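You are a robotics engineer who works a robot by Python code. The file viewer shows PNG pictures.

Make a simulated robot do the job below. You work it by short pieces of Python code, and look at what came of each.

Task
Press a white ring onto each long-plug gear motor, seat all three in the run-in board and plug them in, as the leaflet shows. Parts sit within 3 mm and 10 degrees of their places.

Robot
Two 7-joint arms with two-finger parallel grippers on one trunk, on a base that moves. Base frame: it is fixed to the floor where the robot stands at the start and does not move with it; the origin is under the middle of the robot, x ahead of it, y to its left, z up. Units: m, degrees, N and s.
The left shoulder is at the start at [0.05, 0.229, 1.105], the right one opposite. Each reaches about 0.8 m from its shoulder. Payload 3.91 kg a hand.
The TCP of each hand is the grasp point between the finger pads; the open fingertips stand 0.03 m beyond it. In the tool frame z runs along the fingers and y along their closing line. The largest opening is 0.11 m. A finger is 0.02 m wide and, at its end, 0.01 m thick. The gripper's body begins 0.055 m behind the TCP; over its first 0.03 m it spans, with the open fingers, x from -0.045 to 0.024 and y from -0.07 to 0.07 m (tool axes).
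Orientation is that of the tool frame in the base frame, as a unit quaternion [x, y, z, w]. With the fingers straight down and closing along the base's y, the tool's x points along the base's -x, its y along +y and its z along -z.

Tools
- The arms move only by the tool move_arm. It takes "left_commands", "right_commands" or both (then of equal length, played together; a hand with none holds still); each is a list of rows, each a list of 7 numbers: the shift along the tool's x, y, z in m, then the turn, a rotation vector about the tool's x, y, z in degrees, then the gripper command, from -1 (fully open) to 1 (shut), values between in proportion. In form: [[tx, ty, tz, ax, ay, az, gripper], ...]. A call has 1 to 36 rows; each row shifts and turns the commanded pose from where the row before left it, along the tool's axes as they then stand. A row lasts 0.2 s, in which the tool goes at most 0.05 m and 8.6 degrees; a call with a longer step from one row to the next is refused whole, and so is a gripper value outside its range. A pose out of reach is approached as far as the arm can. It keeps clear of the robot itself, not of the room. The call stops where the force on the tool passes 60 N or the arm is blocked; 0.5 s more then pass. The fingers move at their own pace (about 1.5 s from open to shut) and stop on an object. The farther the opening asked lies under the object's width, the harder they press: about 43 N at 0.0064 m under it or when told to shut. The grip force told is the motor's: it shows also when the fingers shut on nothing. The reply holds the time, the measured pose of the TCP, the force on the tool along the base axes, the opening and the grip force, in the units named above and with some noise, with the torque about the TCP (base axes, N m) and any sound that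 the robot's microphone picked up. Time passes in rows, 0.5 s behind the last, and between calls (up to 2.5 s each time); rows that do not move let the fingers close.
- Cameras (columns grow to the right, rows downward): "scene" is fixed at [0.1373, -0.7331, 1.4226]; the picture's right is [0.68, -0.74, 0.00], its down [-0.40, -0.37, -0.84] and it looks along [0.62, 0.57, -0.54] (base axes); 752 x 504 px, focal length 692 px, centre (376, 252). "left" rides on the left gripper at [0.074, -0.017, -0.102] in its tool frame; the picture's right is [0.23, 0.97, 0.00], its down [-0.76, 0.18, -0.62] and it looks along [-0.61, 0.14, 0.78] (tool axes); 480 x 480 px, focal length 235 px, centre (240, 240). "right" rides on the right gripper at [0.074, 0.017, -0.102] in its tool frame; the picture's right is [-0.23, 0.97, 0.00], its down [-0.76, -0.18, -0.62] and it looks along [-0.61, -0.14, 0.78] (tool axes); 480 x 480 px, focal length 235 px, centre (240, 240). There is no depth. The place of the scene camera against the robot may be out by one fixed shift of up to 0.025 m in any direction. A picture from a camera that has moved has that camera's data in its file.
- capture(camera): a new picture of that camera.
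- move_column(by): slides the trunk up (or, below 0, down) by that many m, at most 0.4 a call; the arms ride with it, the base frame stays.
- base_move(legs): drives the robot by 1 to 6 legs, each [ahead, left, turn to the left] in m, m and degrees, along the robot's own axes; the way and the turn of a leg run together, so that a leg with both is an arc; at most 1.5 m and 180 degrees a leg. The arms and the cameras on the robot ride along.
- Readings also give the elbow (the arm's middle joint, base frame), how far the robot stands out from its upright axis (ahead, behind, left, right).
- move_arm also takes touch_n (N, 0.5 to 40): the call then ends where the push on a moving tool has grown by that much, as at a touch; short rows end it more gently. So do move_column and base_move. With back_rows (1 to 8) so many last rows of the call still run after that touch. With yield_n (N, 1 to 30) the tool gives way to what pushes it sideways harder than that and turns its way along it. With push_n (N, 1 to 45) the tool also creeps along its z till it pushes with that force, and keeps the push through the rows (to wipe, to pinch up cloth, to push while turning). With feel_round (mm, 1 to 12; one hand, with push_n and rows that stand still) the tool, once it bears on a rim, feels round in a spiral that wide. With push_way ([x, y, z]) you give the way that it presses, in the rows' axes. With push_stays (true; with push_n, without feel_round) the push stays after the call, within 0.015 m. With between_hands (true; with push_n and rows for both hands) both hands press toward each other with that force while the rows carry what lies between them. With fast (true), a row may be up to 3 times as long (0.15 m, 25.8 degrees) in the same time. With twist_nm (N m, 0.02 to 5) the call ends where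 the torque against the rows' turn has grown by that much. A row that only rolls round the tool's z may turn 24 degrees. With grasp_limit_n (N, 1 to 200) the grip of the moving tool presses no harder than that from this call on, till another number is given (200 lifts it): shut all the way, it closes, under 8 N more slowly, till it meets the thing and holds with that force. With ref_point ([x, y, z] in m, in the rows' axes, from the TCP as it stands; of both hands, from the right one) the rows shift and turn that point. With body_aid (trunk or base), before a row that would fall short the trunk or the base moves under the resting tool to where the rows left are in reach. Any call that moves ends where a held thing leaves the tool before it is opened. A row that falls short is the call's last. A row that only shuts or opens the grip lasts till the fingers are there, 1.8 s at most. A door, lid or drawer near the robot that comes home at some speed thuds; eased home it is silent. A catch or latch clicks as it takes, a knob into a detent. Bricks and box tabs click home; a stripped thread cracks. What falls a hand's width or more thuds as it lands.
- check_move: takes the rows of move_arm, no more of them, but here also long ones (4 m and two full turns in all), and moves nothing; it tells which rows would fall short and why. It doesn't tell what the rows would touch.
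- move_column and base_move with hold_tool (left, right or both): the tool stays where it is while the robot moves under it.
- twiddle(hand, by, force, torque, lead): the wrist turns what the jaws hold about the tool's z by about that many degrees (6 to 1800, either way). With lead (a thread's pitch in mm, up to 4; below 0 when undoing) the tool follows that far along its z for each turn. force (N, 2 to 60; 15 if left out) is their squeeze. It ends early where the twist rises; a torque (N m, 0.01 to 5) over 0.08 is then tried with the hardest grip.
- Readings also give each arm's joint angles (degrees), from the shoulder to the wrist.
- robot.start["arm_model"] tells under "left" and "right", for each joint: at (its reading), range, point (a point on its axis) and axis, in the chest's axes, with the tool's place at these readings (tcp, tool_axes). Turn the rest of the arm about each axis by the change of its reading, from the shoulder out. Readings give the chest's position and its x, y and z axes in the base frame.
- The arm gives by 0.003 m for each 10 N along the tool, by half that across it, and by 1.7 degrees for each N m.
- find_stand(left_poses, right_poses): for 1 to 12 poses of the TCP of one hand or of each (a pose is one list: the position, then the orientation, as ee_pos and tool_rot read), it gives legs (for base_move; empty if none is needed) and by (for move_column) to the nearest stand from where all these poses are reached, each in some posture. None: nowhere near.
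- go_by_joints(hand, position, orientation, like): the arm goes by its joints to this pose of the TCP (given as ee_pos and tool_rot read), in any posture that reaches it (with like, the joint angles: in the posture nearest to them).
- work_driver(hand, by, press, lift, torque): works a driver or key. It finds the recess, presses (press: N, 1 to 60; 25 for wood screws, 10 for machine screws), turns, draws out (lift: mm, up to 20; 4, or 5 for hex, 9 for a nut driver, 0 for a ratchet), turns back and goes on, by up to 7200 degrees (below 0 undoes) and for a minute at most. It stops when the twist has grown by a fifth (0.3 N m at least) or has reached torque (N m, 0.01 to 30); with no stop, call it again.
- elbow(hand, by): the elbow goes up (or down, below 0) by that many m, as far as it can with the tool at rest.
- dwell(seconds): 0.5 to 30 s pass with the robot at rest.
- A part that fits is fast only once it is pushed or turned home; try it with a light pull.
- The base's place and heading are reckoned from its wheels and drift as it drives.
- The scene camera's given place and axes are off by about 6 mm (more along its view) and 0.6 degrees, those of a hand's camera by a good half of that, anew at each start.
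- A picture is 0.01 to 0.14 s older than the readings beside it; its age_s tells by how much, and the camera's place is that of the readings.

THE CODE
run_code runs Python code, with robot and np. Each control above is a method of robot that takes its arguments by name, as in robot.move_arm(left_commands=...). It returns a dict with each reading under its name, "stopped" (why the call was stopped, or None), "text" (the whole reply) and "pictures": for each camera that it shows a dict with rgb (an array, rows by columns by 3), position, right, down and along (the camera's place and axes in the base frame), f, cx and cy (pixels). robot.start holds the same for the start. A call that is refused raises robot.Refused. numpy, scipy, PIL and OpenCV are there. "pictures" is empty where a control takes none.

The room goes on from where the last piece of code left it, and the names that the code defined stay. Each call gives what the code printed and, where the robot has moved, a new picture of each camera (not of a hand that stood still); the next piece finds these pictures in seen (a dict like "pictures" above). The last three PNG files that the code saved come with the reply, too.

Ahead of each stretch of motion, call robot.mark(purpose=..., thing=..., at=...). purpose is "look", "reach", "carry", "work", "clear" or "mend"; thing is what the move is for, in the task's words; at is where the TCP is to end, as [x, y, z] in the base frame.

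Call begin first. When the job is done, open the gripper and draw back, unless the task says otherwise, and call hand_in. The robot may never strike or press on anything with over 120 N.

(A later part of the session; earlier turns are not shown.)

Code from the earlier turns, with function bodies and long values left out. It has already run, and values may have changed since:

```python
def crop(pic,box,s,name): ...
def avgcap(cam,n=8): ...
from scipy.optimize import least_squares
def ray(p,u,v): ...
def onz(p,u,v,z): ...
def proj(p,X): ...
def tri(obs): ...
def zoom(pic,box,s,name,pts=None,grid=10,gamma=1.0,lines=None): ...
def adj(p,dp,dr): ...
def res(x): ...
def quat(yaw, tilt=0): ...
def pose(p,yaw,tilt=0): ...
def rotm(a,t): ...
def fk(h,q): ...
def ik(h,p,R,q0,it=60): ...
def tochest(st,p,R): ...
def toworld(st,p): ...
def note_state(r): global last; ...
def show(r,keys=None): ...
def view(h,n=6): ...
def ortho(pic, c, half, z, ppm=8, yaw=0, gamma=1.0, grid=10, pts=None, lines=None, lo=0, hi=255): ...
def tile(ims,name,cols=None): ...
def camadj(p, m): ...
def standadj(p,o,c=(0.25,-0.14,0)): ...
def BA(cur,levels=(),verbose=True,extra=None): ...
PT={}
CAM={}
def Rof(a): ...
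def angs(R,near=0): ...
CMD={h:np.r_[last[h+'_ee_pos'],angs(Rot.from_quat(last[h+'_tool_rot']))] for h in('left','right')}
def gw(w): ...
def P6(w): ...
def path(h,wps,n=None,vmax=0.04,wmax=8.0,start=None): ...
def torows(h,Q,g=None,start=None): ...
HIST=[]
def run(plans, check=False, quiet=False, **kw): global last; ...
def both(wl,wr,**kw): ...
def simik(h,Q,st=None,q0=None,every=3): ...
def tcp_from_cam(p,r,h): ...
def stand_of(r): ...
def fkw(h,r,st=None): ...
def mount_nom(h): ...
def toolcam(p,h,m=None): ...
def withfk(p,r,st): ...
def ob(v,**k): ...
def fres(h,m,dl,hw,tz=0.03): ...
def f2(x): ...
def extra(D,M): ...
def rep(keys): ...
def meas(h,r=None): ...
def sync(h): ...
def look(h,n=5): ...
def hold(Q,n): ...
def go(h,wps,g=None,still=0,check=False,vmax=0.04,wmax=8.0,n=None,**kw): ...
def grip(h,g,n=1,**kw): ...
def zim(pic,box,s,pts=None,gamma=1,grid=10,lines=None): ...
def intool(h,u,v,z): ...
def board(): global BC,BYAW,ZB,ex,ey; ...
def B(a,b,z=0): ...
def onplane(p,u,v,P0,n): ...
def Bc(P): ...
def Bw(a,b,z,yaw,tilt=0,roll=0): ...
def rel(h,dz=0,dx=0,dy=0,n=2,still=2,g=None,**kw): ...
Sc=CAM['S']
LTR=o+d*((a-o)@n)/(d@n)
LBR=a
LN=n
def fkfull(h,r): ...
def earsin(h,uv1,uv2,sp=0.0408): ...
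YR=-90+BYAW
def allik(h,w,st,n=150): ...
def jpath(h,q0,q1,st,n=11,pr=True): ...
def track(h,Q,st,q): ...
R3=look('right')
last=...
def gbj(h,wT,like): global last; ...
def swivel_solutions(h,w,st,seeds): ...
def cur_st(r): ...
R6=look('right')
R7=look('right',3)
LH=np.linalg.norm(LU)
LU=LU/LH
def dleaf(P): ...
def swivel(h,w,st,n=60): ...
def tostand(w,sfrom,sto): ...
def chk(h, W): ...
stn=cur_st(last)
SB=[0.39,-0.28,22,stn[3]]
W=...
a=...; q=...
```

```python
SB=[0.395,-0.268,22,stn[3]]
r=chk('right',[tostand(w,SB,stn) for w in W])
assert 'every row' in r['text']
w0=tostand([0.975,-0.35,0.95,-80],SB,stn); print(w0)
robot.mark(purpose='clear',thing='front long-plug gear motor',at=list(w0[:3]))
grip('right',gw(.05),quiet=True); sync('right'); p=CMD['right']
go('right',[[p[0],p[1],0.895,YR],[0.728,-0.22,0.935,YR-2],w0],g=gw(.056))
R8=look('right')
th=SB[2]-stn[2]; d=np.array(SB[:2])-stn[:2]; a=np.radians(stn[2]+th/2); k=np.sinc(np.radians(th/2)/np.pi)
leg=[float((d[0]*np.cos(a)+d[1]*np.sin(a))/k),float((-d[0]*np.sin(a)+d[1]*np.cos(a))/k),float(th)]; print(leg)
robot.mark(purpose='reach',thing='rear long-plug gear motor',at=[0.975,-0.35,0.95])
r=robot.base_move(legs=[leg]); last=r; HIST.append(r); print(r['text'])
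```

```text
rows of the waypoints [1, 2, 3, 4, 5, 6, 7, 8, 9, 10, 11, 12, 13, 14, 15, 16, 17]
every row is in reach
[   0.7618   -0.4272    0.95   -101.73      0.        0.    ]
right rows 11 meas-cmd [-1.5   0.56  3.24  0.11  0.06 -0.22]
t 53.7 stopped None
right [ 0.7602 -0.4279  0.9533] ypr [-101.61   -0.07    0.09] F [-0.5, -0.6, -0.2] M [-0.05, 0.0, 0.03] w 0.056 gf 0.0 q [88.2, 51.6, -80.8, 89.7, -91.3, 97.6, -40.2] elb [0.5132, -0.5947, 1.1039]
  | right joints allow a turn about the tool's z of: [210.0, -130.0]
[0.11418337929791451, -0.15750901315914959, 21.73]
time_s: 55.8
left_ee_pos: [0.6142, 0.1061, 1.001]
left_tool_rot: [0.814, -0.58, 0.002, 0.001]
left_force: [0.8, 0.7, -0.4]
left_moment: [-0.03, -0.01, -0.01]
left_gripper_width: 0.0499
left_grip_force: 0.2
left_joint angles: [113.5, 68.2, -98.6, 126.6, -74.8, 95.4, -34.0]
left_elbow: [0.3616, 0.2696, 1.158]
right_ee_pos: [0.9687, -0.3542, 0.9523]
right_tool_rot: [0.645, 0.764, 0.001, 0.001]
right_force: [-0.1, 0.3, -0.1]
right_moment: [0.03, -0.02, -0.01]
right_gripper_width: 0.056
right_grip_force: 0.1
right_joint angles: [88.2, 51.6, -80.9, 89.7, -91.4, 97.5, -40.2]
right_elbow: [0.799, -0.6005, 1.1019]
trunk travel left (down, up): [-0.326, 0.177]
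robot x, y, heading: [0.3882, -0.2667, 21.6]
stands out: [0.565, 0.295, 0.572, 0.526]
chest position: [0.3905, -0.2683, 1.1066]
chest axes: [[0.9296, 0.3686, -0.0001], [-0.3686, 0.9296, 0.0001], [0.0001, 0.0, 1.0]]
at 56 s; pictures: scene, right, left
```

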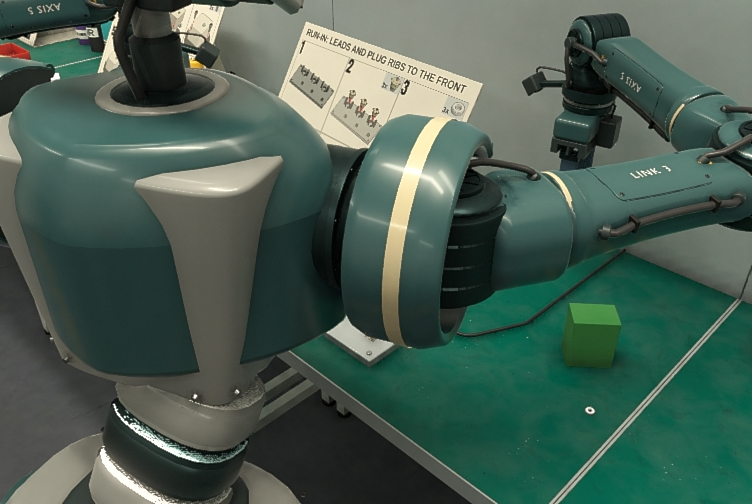

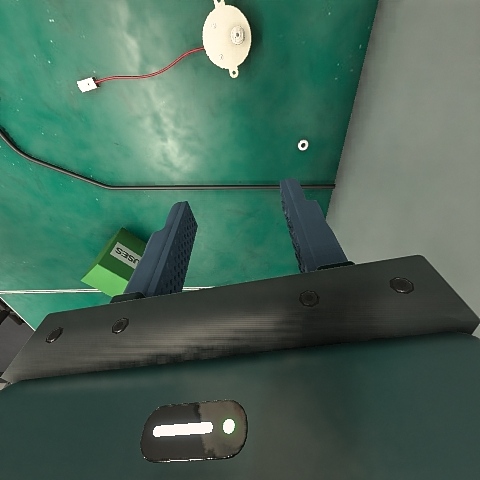

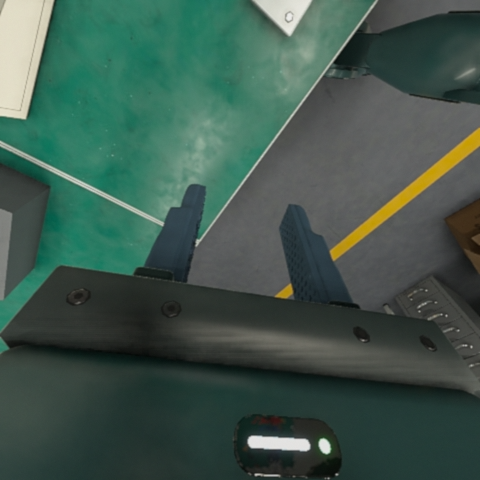

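```python
ST=[0.3905,-0.2683,21.63,1.1066]
CMD['right'][3]=-80; CMD['left'][3]=109; sync('right'); sync('left')
R10=look('right'); L10=look('left'); S2=view('scene',3)
tile([zim(R10,(190,0,270,90),7),zim(R10,(283,125,323,165),10),zim(R10,(65,65,115,105),10)],'a.png')
tile([zim(R10,(70,215,160,305),6),zim(L10,(245,0,325,50),8)],'b.png')
tile([zim(R10,(300,150,480,340),4,gamma=1),zim(S2,(505,0,685,190),4,gamma=.7)],'c.png')
```

```text
at 56 s; pictures: a.png, b.png, c.png
```

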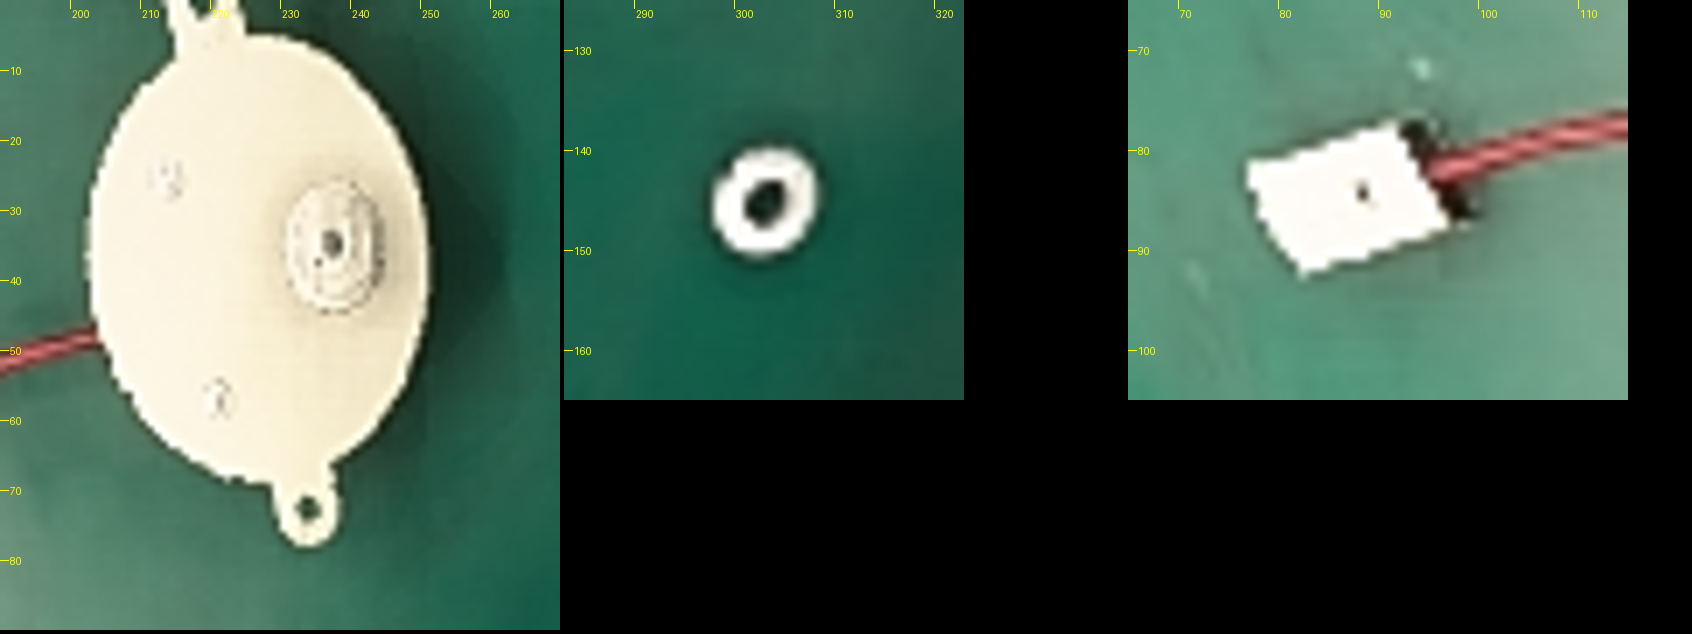

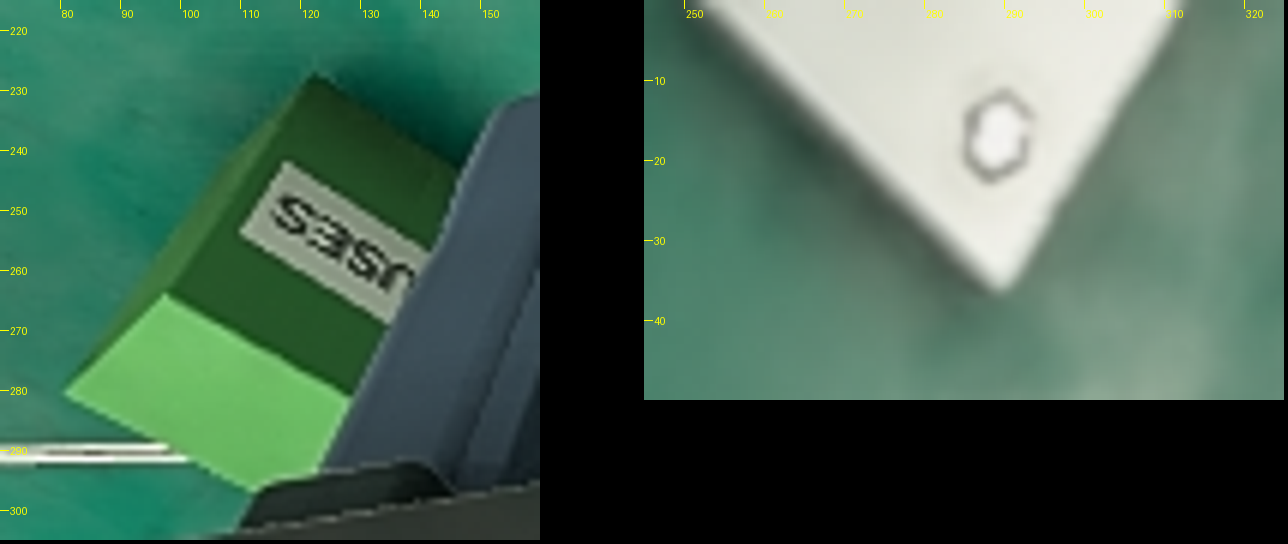

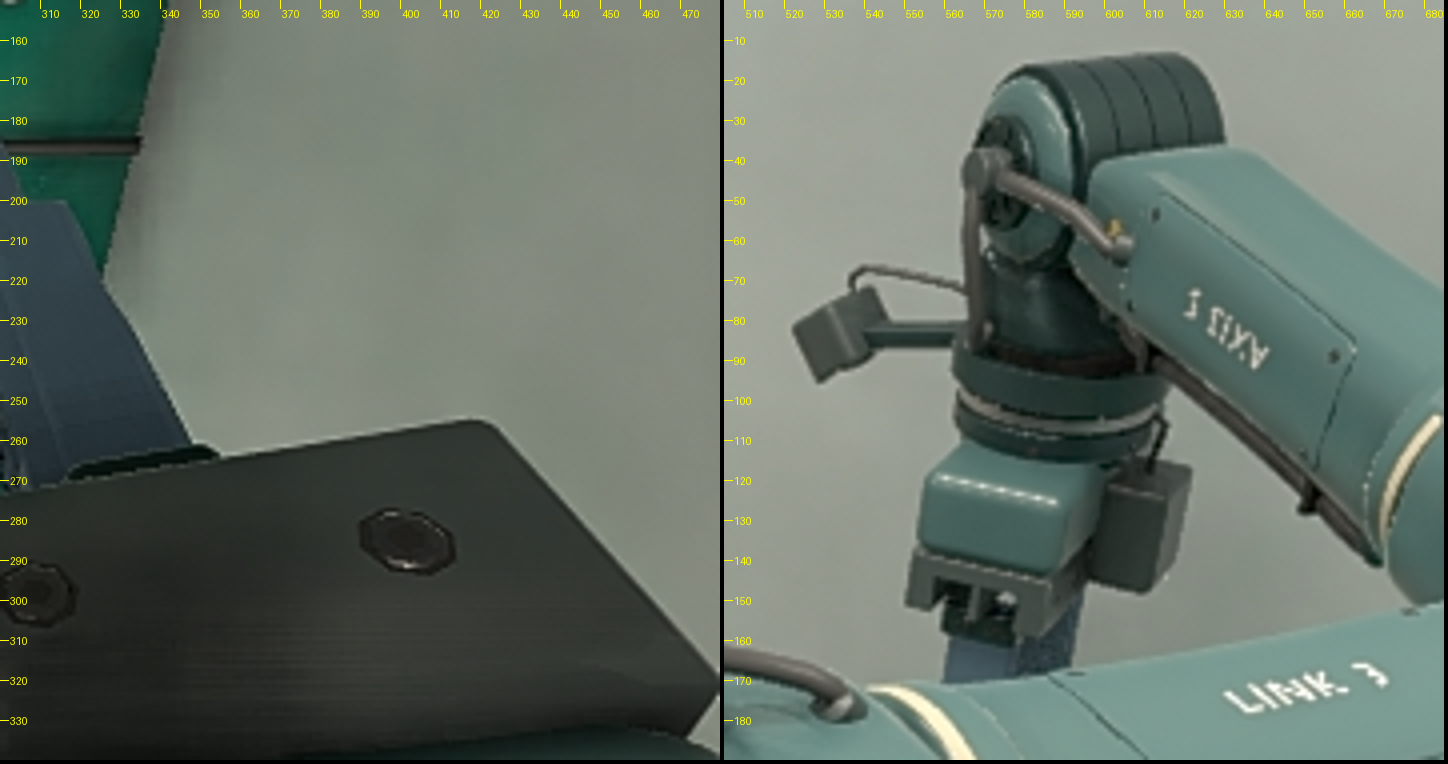

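```python
def fitstand(obs,apply=True):
    # obs: list of (cam, world point, uv); corrects ST (x, y, heading)
    c=(ST[0],ST[1],0)
    def f(o): return np.r_[np.concatenate([(proj(standadj(p,o,c),X)-uv)/.5 for p,X,uv in obs]),o/[.01,.01,.02]]
    s=least_squares(f,np.zeros(3),x_scale=.001,loss='soft_l1'); print('stand shift',s.x[:2]*1000,np.degrees(s.x[2]),'res px',(s.fun[:-3]*.5).round(1))
    if apply:
        ST[0]+=s.x[0];ST[1]+=s.x[1];ST[2]+=np.degrees(s.x[2]); sync('left'); sync('right')
    return lambda p: standadj(p,s.x,c)
fx=fitstand([(R10,PT['earB1'],(234,72.7)),(R10,PT['ringB2'],(303.1,145.2)),(R10,PT['plugBR'],(87.2,84.7)),(R10,PT['g2'],(97.5,263.8)),(R10,PT['g1'],(80.5,280.5)),(L10,PT['sFL'],(289.1,16.9)),(L10,PT['FL'],(289.75,36.9))])
R10=look('right'); print(ST,CMD['right'])
e1=onz(R10,234,72.7,.8282); tip=onz(R10,237.4,34.7,.8366); rv1=onz(R10,221.3,56.7,.8284); rv2=onz(R10,213.7,25.7,.8284)
print(e1,tip,rv1,rv2,np.degrees(np.arctan2(*(rv2-rv1)[[1,0]])),onz(R10,303.1,145.2,.8017))
print([onz(R10,u,v,.799) for u,v in[(341,150),(326,219),(377,2)]])
print(proj(R10,np.array([[1.076,-.586,.8],[1.076,-.586,.9],[1.1,-.582,.8],[1.1,-.582,.9]])))
tile([ortho(R10,(PT['earB1']+PT['earB2'])/2,30,.8282,ppm=10,yaw=10)],'a.png')
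```

```text
stand shift [1.6565 1.6069] -0.32616771049477633 res px [-0.  -0.  -0.5 -1.  -0.5 -0.1  0.4  0.1 -1.  -0.5  0.1 -1.  -0.3 -1.5]
[np.float64(0.39215647164872175), np.float64(-0.26669307068885295), np.float64(21.303832289505223), 1.1066] [  0.9698  -0.3558   0.9533 -80.6017  -0.0066  -0.2924]
[ 0.9729 -0.2931  0.8282] [ 0.9772 -0.2715  0.8366] [ 0.9642 -0.2827  0.8284] [ 0.9609 -0.2652  0.8284] 100.7453840999309 [ 1.0386 -0.3603  0.8017]
[array([ 1.08 , -0.369,  0.799]), array([ 1.078 , -0.4563,  0.799 ]), array([ 1.0854, -0.2581,  0.799 ])]
[[312.2982 285.9875]
 [331.5359 345.7216]
 [327.5783 283.5896]
 [351.0014 343.3622]]
at 56 s; pictures: a.png
```

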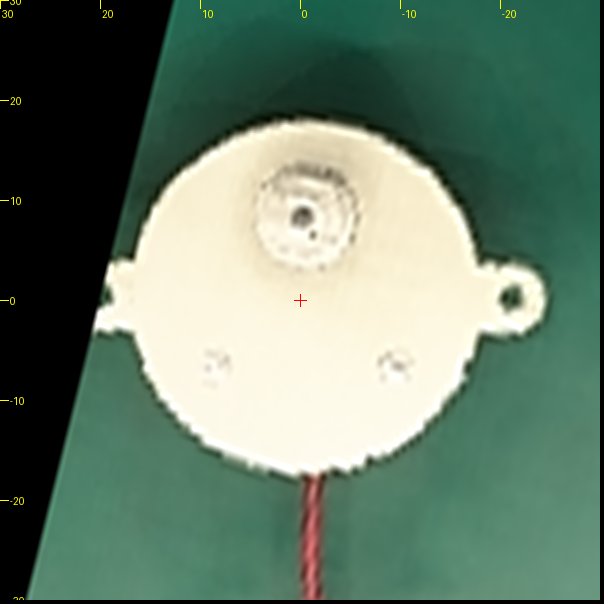

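```python
mB=[0.969,-0.2728]
robot.mark(purpose='reach',thing='rear long-plug gear motor',at=[*mB,0.8435])
go('right',[[0.969,-0.305,0.897,-79.7],[*mB,0.868,-79.7],[*mB,0.8435,-79.7]],g=gw(.054),vmax=0.022)
Ra=look('right')
print(proj(Ra,np.array([PT['earB1'],PT['earB2']])))
tile([zim(Ra,(150,150,320,270),6,pts=proj(Ra,np.array([PT['earB1'],PT['earB2']])))],'a.png',1)
```

```text
right rows 9 meas-cmd [-0.81  0.58 -0.05  0.11 -0.04 -0.18]
t 57.9 stopped None
right [ 0.9658 -0.2699  0.8446] ypr [-79.29  -0.02   0.16] F [0.4, -0.4, 0.6] M [0.02, 0.01, 0.0] w 0.0536 gf 0.1 q [78.3, 37.9, -85.2, 81.0, -98.9, 86.1, -36.1] elb [0.819, -0.5312, 1.0563]
  | right joints allow a turn about the tool's z of: [210.0, -130.0]
[[245.0582 245.1336]
 [227.8462 184.964 ]]
at 58 s; pictures: scene, right, a.png
```

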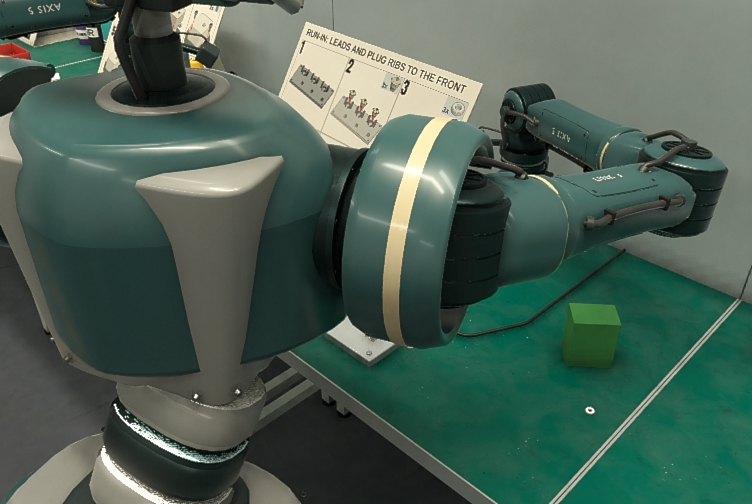

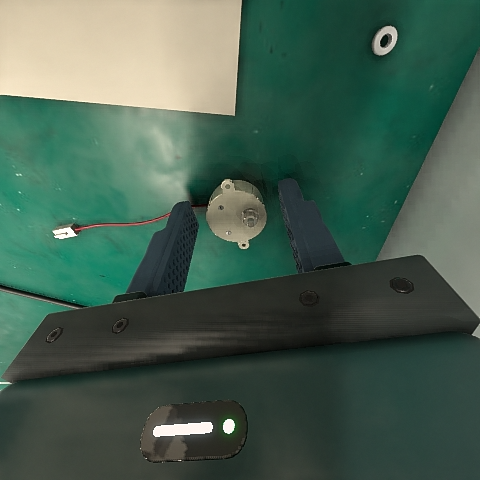

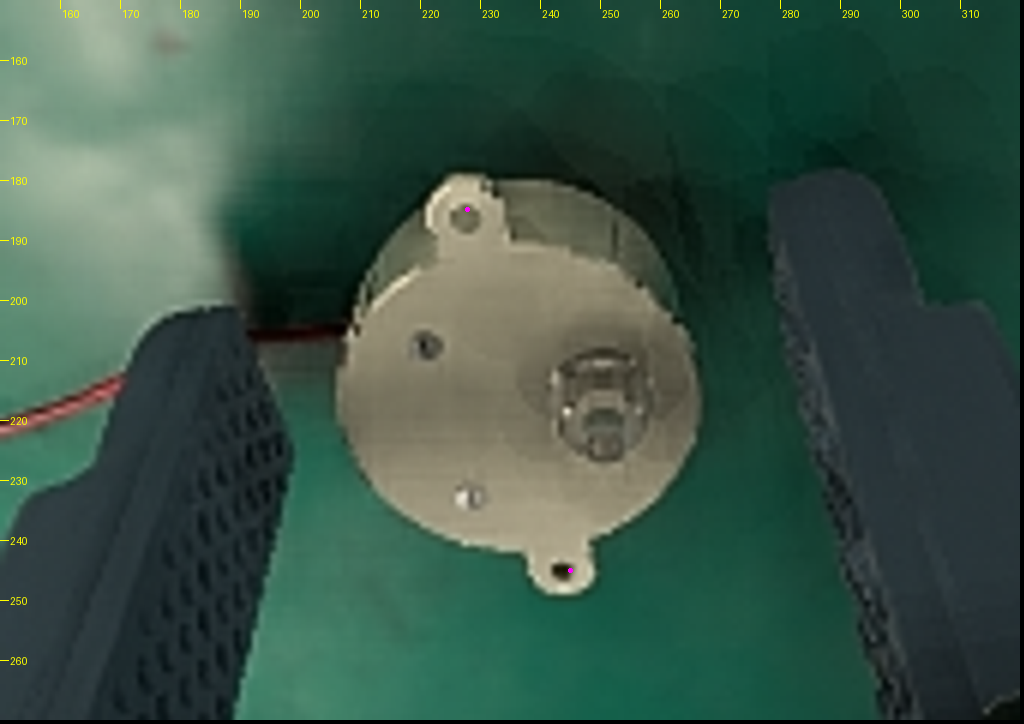

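```python
grip('right',1.0,grasp_limit_n=30)
Rb=look('right'); print(Rb['tcp'])
sync('right'); p=CMD['right']
robot.mark(purpose='carry',thing='rear long-plug gear motor',at=list(B(35,-90,44)))
WPS=[[p[0],p[1]-0.004,0.875,-79.7],[0.966,-0.335,0.94,-80],[0.935,-0.36,0.985,-82],[0.79,-0.35,0.99,-88],[0.68,-0.29,0.98,YR],Bw(-44,-91,152,YR)]
r=go('right',WPS,check=True,vmax=.03)
if 'every row' in r['text'] and 0.031<last['right_gripper_width']<0.036:
    go('right',WPS,vmax=0.03)
    R11=look('right'); print(Bc(R11['tcp']))
    tile([zim(Rb,(190,165,290,265),6),zim(R11,(190,165,290,265),6)],'a.png')
    zoom(R11,(100,0,420,290),3.5,'b.png',grid=20)
    tile([zim(Ra,(360,15,410,65),12)],'c.png')
```

```text
right rows 1 meas-cmd [-0.45 -0.27 -0.06 -0.08 -0.06 -0.19]
t 59.3 stopped None
right [ 0.9659 -0.27    0.8448] ypr [-79.29  -0.02   0.16] F [-0.3, -0.3, -0.3] M [0.0, 0.01, 0.0] w 0.0336 gf 25.6 q [78.3, 38.0, -85.2, 81.0, -98.9, 86.1, -36.0] elb [0.819, -0.5312, 1.0563]
  | right joints allow a turn about the tool's z of: [210.0, -130.0]
[ 0.9685 -0.2731  0.8434]
every row is in reach
right rows 20 meas-cmd [ 2.11  1.39 -0.25  0.05 -0.14  0.46]
t 63.7 stopped None
right [ 0.6441 -0.2338  0.9631] ypr [-92.19  -0.09  -0.4 ] F [0.1, -0.2, -0.3] M [0.02, 0.05, 0.0] w 0.0336 gf 26.0 q [93.7, 26.1, -82.0, 136.3, -80.3, 94.0, 44.6] elb [0.8326, -0.4685, 1.1303]
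  | right joints allow a turn about the tool's z of: [130.0, -210.0]
[-41.9575 -89.5208 151.7507]
at 65 s; pictures: scene, right, a.png, b.png, c.png
```

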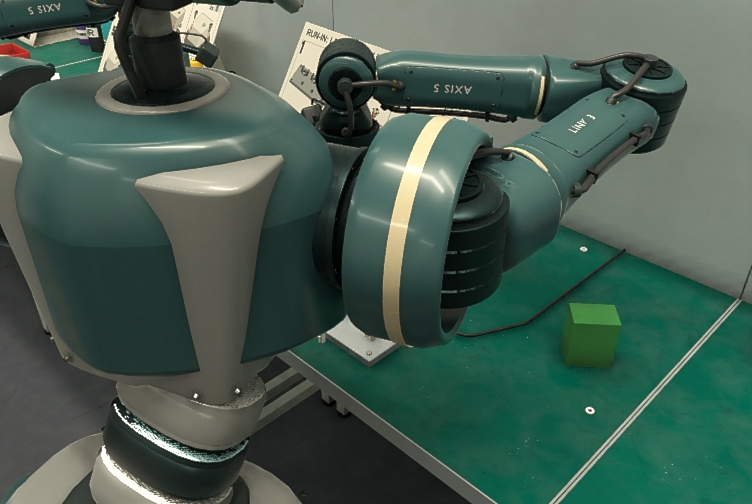

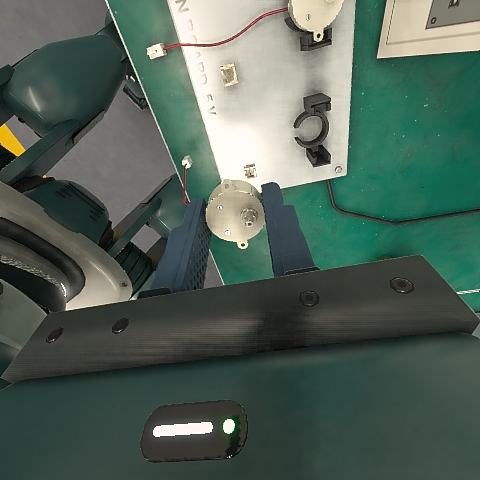

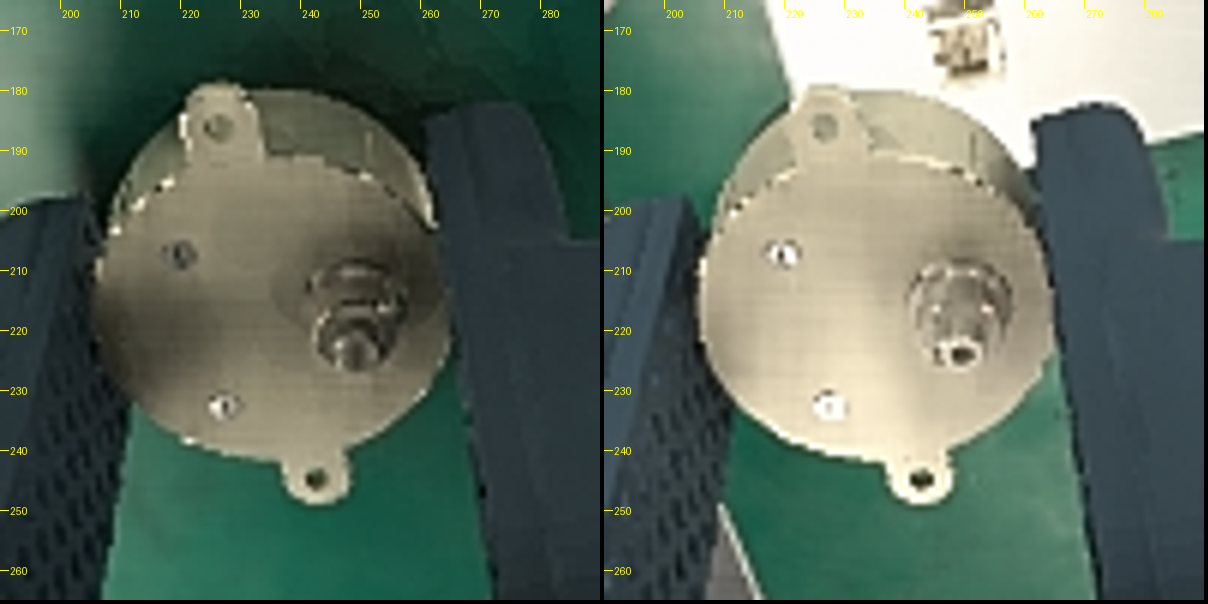

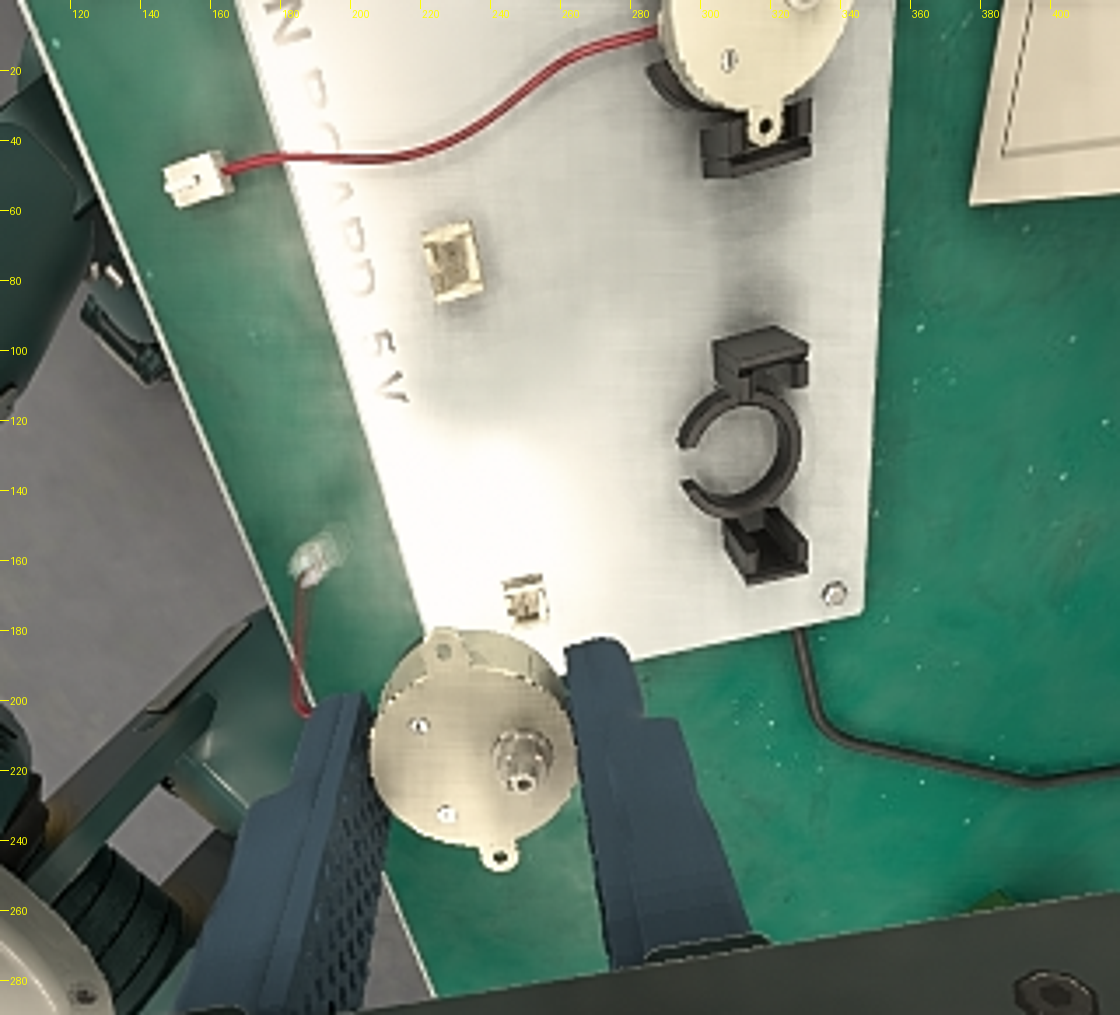

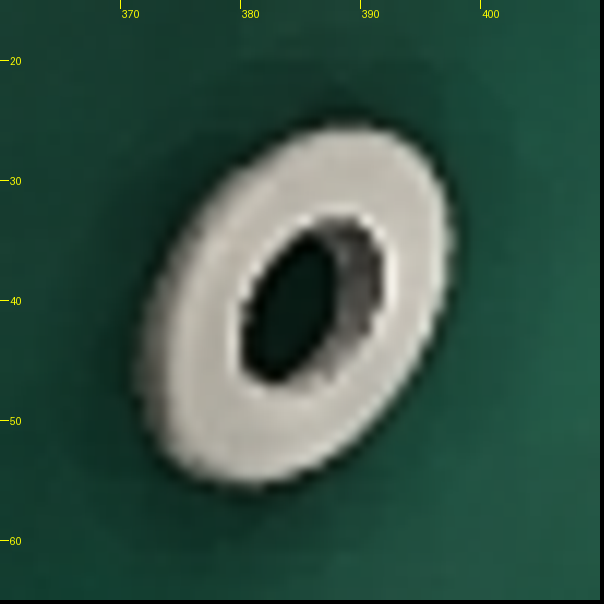

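```python
print(earsin('right',(226.5,186),(242.7,244.8)))
a,b=intool('right',226.5,186,.0137),intool('right',242.7,244.8,.0137); print((a+b)/2,a-b)
print(Bc(onz(R11,338.3,169.5,ZB+.0015)),Bc(PT['sBR']),Bc(onz(R11,346.5,175.3,ZB)),Bc(PT['BR']))
tile([ortho(R11,B(35,-90),(27,38),ZB+z,ppm=8,yaw=BYAW,gamma=.6) for z in(0,.009,.033)],'b.png',2)
tile([ortho(Ra,PT['ringB1'],9,z,ppm=30,grid=2) for z in(.802,.799)]+[ortho(CAM['R2'],PT['ringF'],9,.802,ppm=30,grid=2),ortho(R10,PT['ringB2'],9,.802,ppm=30,grid=2)],'a.png',2)
```

```text
(array([ 0.0004, -0.0001,  0.0144]), np.float64(0.9362742031236418))
[ 0.0008 -0.      0.0137] [0.0406 0.0007 0.    ]
[  58.594  -139.5283    1.5   ] [  59.8393 -139.9305    1.4793] [  68.1608 -149.2669    0.    ] [  69.7987 -149.5878    0.0841]
at 65 s; pictures: b.png, a.png
```

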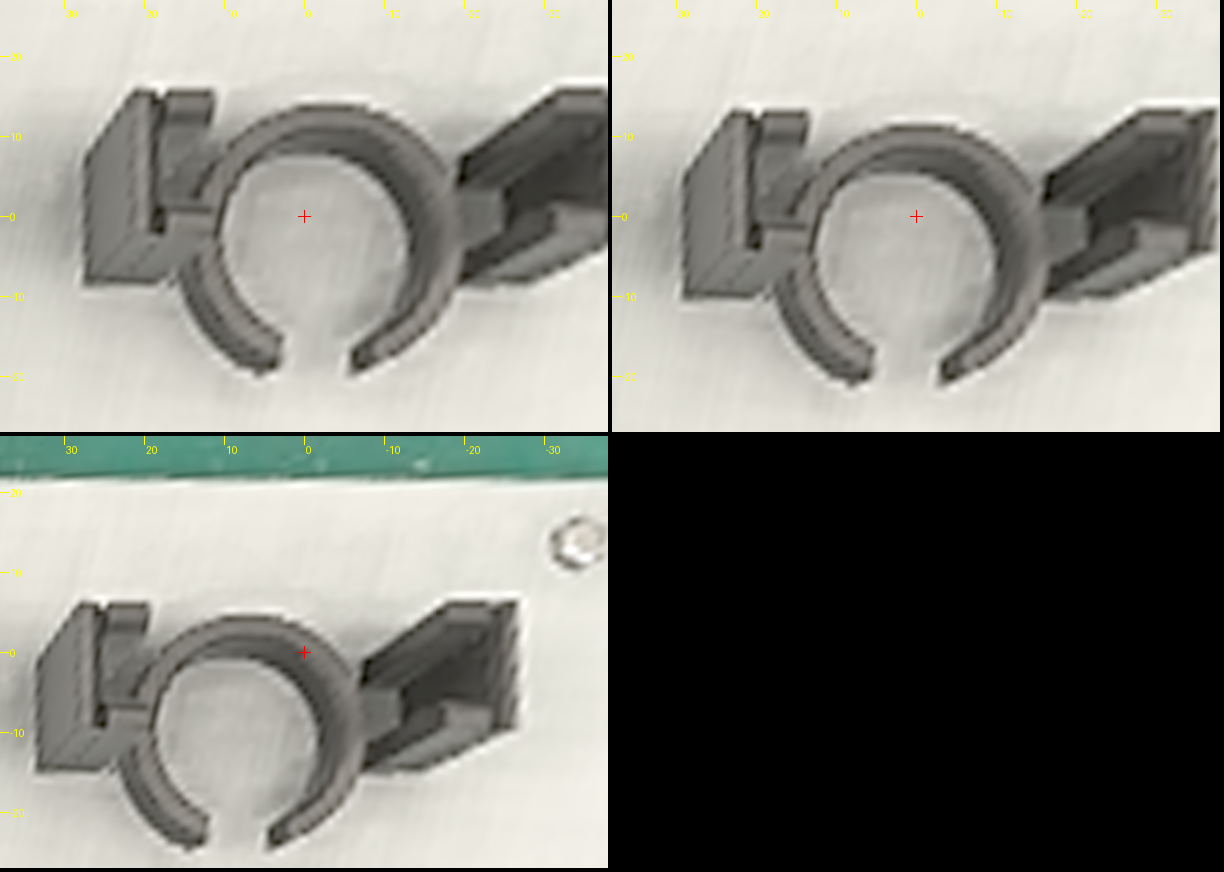

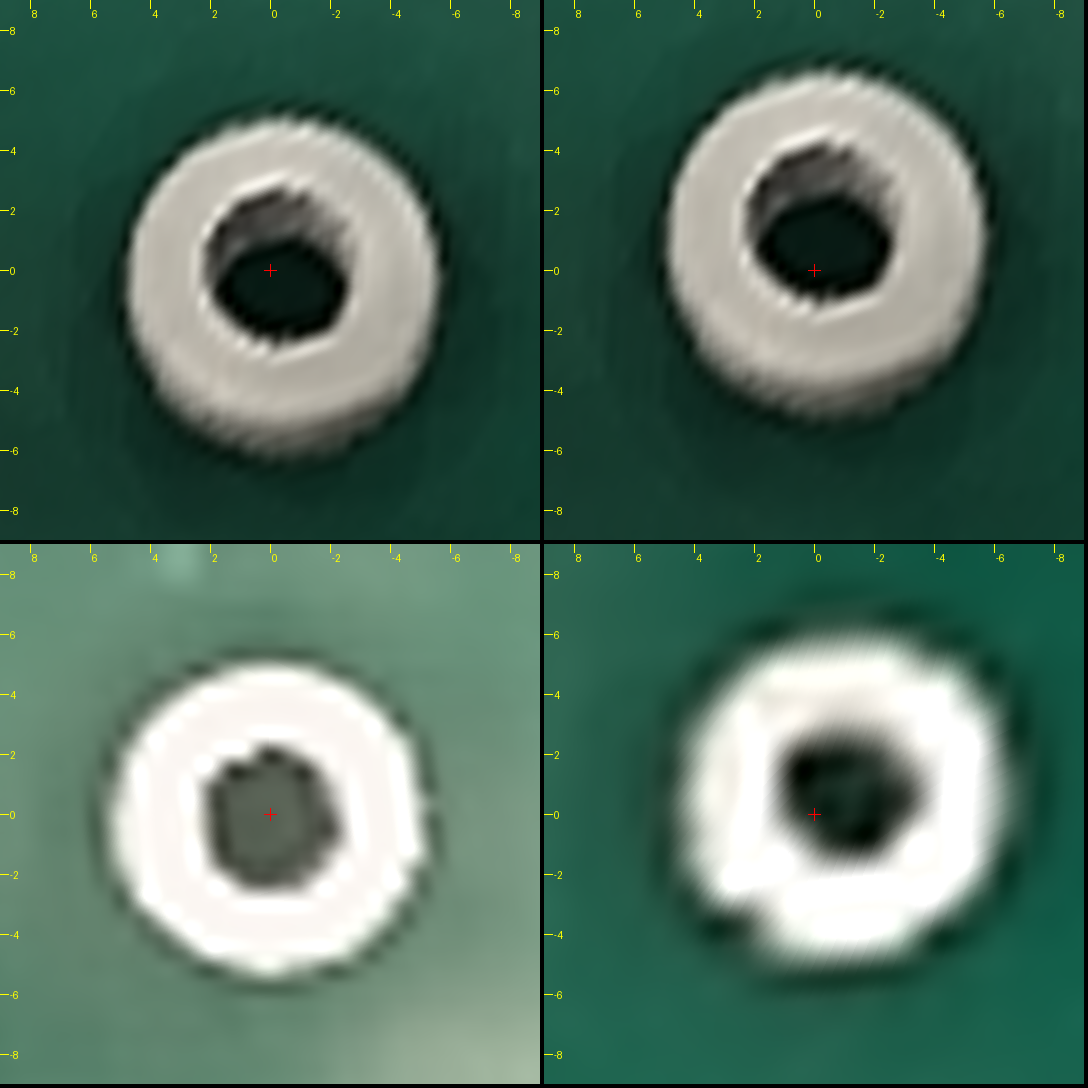

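```python
sync('right'); Y3=YR+0.8
go('right',[Bw(-46,-90.5,123,Y3),Bw(-17,-90.5,104,Y3),Bw(16,-90.5,84,Y3),Bw(34.0,-90.5,63,Y3)],vmax=0.02)
R12=look('right'); print(Bc(R12['tcp']))
zoom(R12,(50,110,320,290),4.5,'a.png',grid=20,gamma=.8)
tile([ortho(R12,B(35,-90),(27,38),ZB+z,ppm=8,yaw=BYAW,gamma=.6) for z in(0,)],'b.png',2)
```

```text
right rows 9 meas-cmd [-0.48 -1.59 -1.63 -0.17  0.28  0.04]
t 66.9 stopped None
right [ 0.7185 -0.2383  0.8733] ypr [-91.62   0.32  -0.  ] F [-0.3, -0.4, -0.1] M [0.0, -0.02, 0.03] w 0.0336 gf 25.6 q [83.5, 36.0, -92.9, 128.7, -98.4, 87.8, 26.2] elb [0.8259, -0.5225, 1.0772]
  | right joints allow a turn about the tool's z of: [150.0, -200.0]
[ 33.5949 -92.1115  61.3741]
at 67 s; pictures: scene, right, a.png, b.png
```

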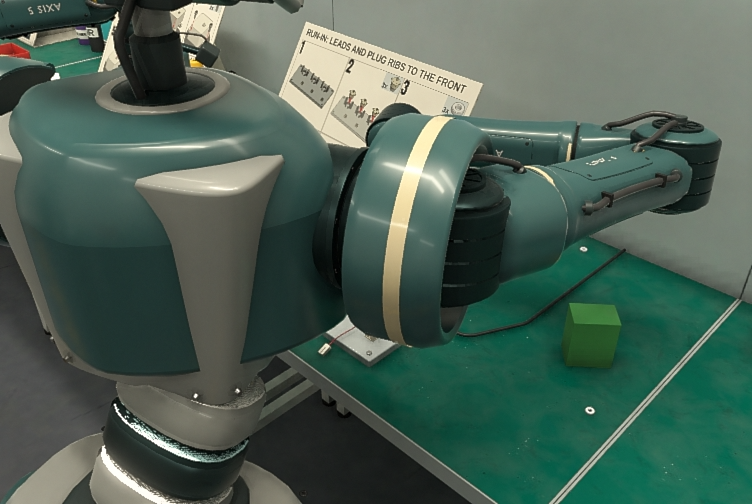

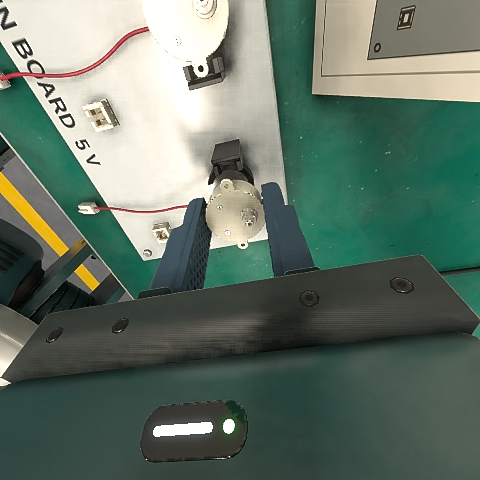

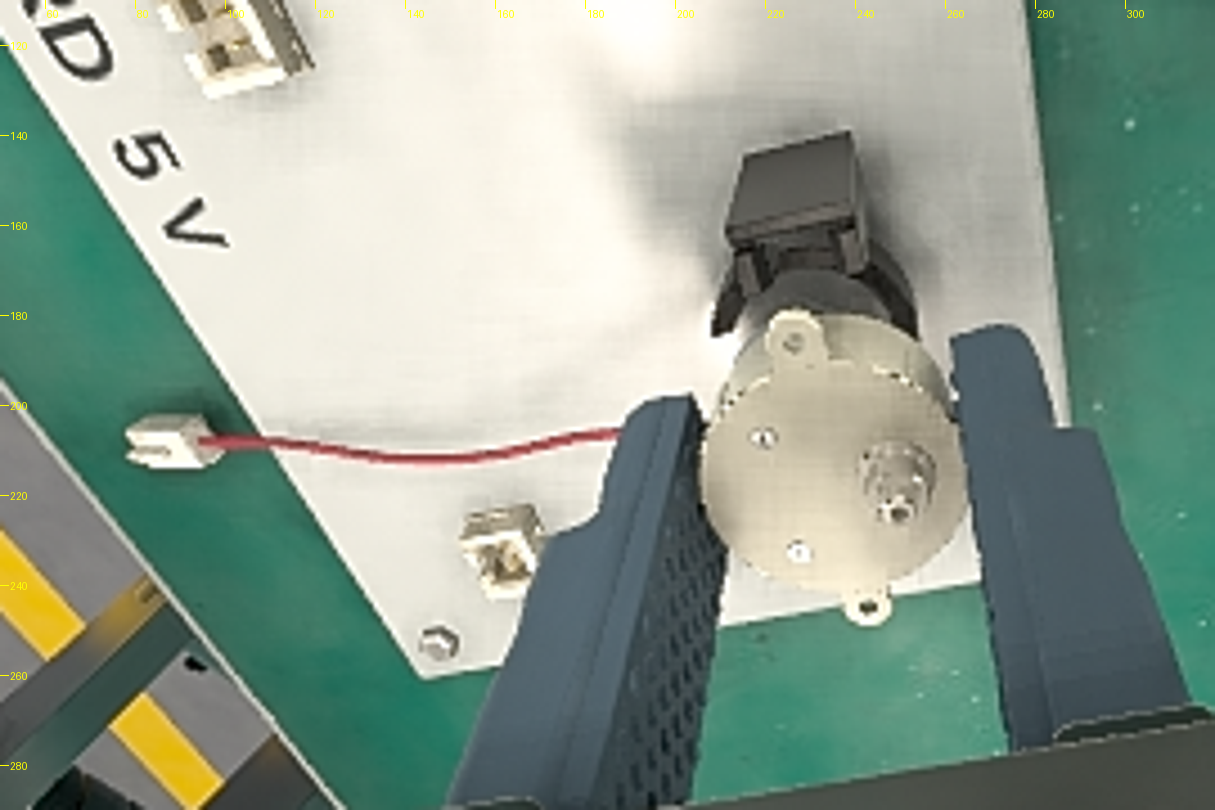

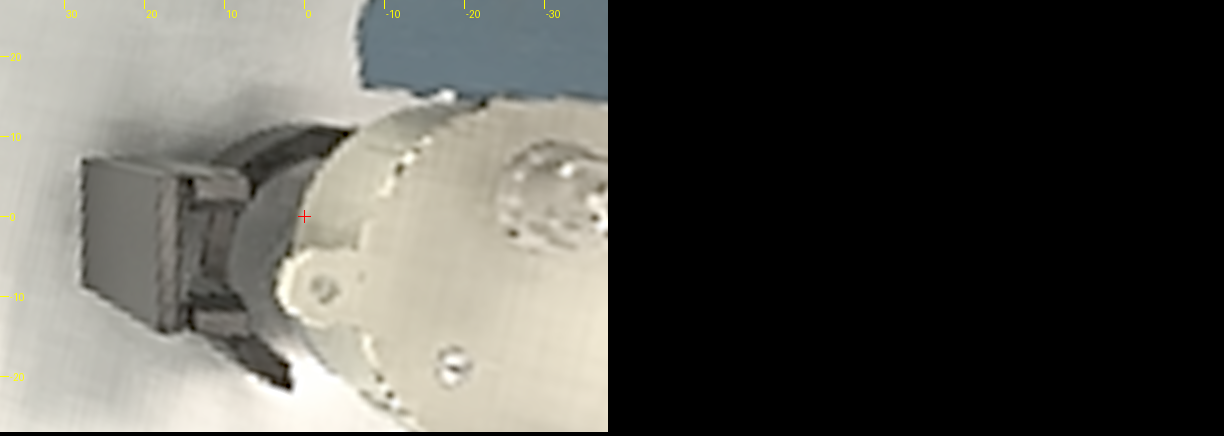

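```python
sync('right')
robot.mark(purpose='work',thing='rear long-plug gear motor',at=list(B(34.2,-90.2,44)))
go('right',[Bw(34.2,-90.1,57,Y3),Bw(34.2,-90.1,51,Y3),Bw(34.2,-90.1,30,Y3)],vmax=0.003,touch_n=18)
R13=look('right'); print(Bc(R13['tcp']),Bc(last['right_ee_pos']))
zoom(R13,(50,130,320,290),4.5,'a.png',grid=20,gamma=.8)
```

```text
right rows 13 meas-cmd [ 0.13  0.47 14.49  0.22  0.01 -0.39]
t 69.8 stopped stopped in row 12 (right hand): the force on the tool changed by as much as was asked; the commanded pose now lies on the row's line, as far along as the tool got
right [ 0.7199 -0.2368  0.8546] ypr [-91.13  -0.08   0.41] F [0.9, 0.4, 2.1] M [0.01, -0.01, -0.02] w 0.0336 gf 25.8 q [83.1, 35.1, -95.6, 127.7, -100.7, 86.1, 26.1] elb [0.825, -0.5147, 1.0711]
  | right joints allow a turn about the tool's z of: [150.0, -200.0]
  | stopped in row 12 (right hand): the force on the tool changed by as much as was asked; the commanded pose now lies on the row's line, as far along as the tool got
[ 34.3057 -89.623   44.4888] [ 33.4749 -89.365   43.4927]
at 70 s; pictures: scene, right, a.png
```

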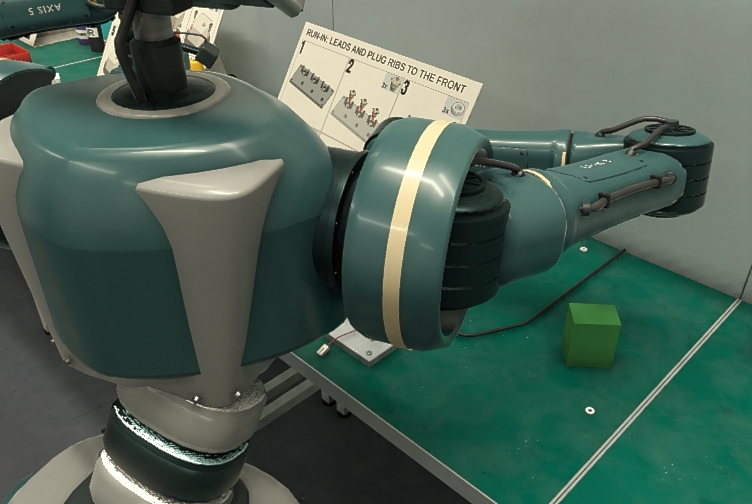

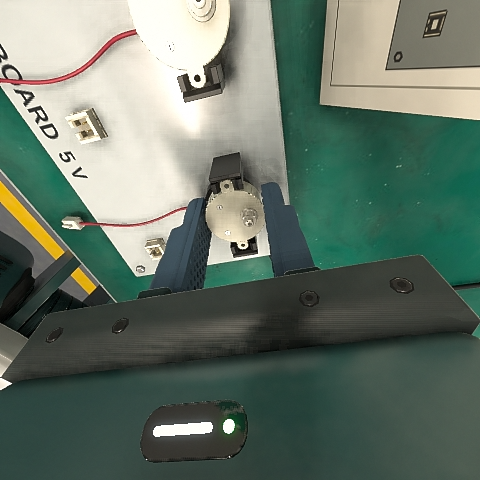

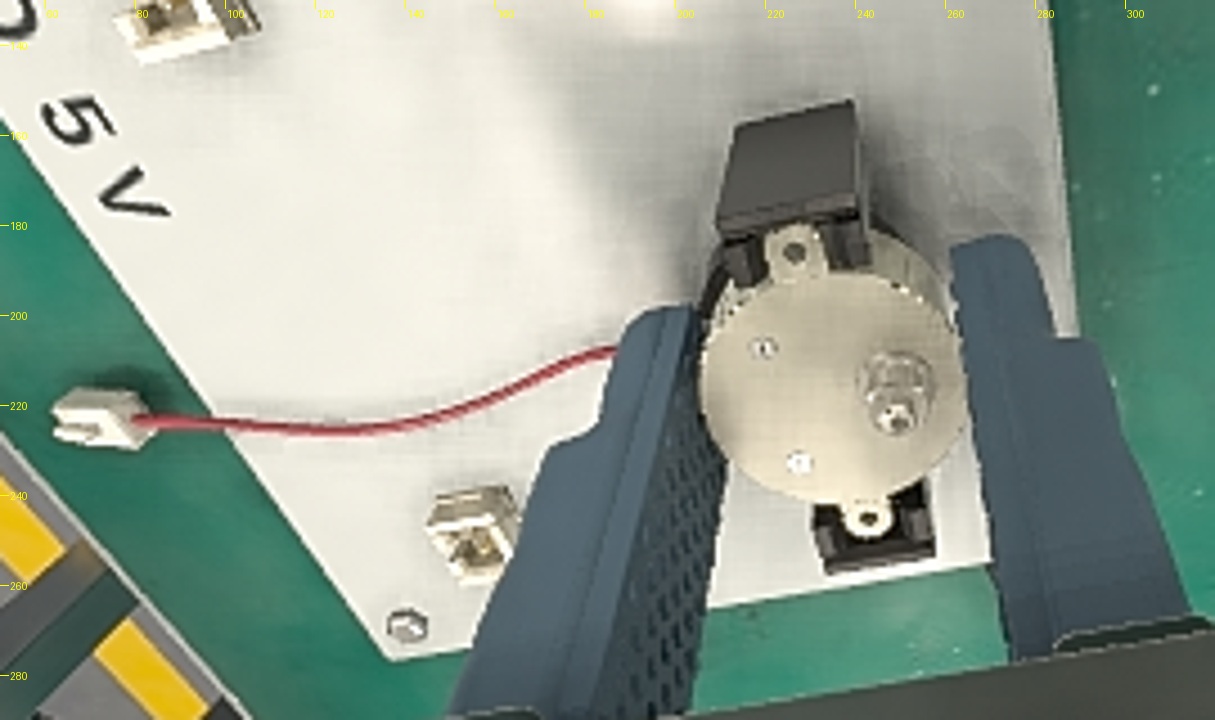

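```python
def at(P,G,a):
    a=list(a)+[0]*(3-len(a)); return np.r_[np.asarray(P,float)-Rof(a).apply(G),a]
ZT=ZB-0.012
GRING=np.array([0.005,0,0.02915]); AR=[-2,-8,0]
up=lambda P,d: np.asarray(P,float)+[0,0,d]
rB2=np.array([1.0386,-0.3602,ZT+.0015])
robot.mark(purpose='clear',thing='rear long-plug gear motor',at=list(B(34,-90,90)))
grip('right',gw(.048),quiet=True); sync('right'); p=CMD['right']
WPS=[[p[0],p[1],0.893,Y3],[0.76,-0.30,0.925,-70,-1],[0.90,-0.355,0.915,-22,-5],at(up(rB2,.04)-[.015,0,0],GRING,AR),at(up(rB2,.016),GRING,AR)]
Q=path('right',WPS,vmax=.035); g=np.interp(np.arange(len(Q)),[4,9],[gw(.048),gw(.021)])
r=run({'right':(Q,g)},check=True)
if 'every row' in r['text']:
    robot.mark(purpose='reach',thing='white ring',at=list(at(rB2,GRING,AR)[:3]))
    run({'right':(Q,g)})
    R14=look('right'); print(R14['tcp'])
    tile([zim(R14,(190,150,290,250),7),ortho(R14,rB2,12,ZT+.003,ppm=29,grid=2)],'a.png')
```

```text
every row is in reach
right rows 17 meas-cmd [ 0.5  -3.83  0.17 -0.05  0.32  0.2 ]
t 74.3 stopped None
right [ 1.0385 -0.3606  0.8456] ypr [-1.58 -7.57 -0.35] F [0.6, -1.1, 0.0] M [-0.04, 0.01, 0.02] w 0.0211 gf 0.1 q [81.9, 46.7, -90.4, 75.2, -100.1, 78.0, -126.8] elb [0.8099, -0.5768, 1.0757]
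  | right joints allow a turn about the tool's z of: [300.0, -40.0]
[ 1.04   -0.3641  0.8463]
at 74 s; pictures: scene, right, a.png
```

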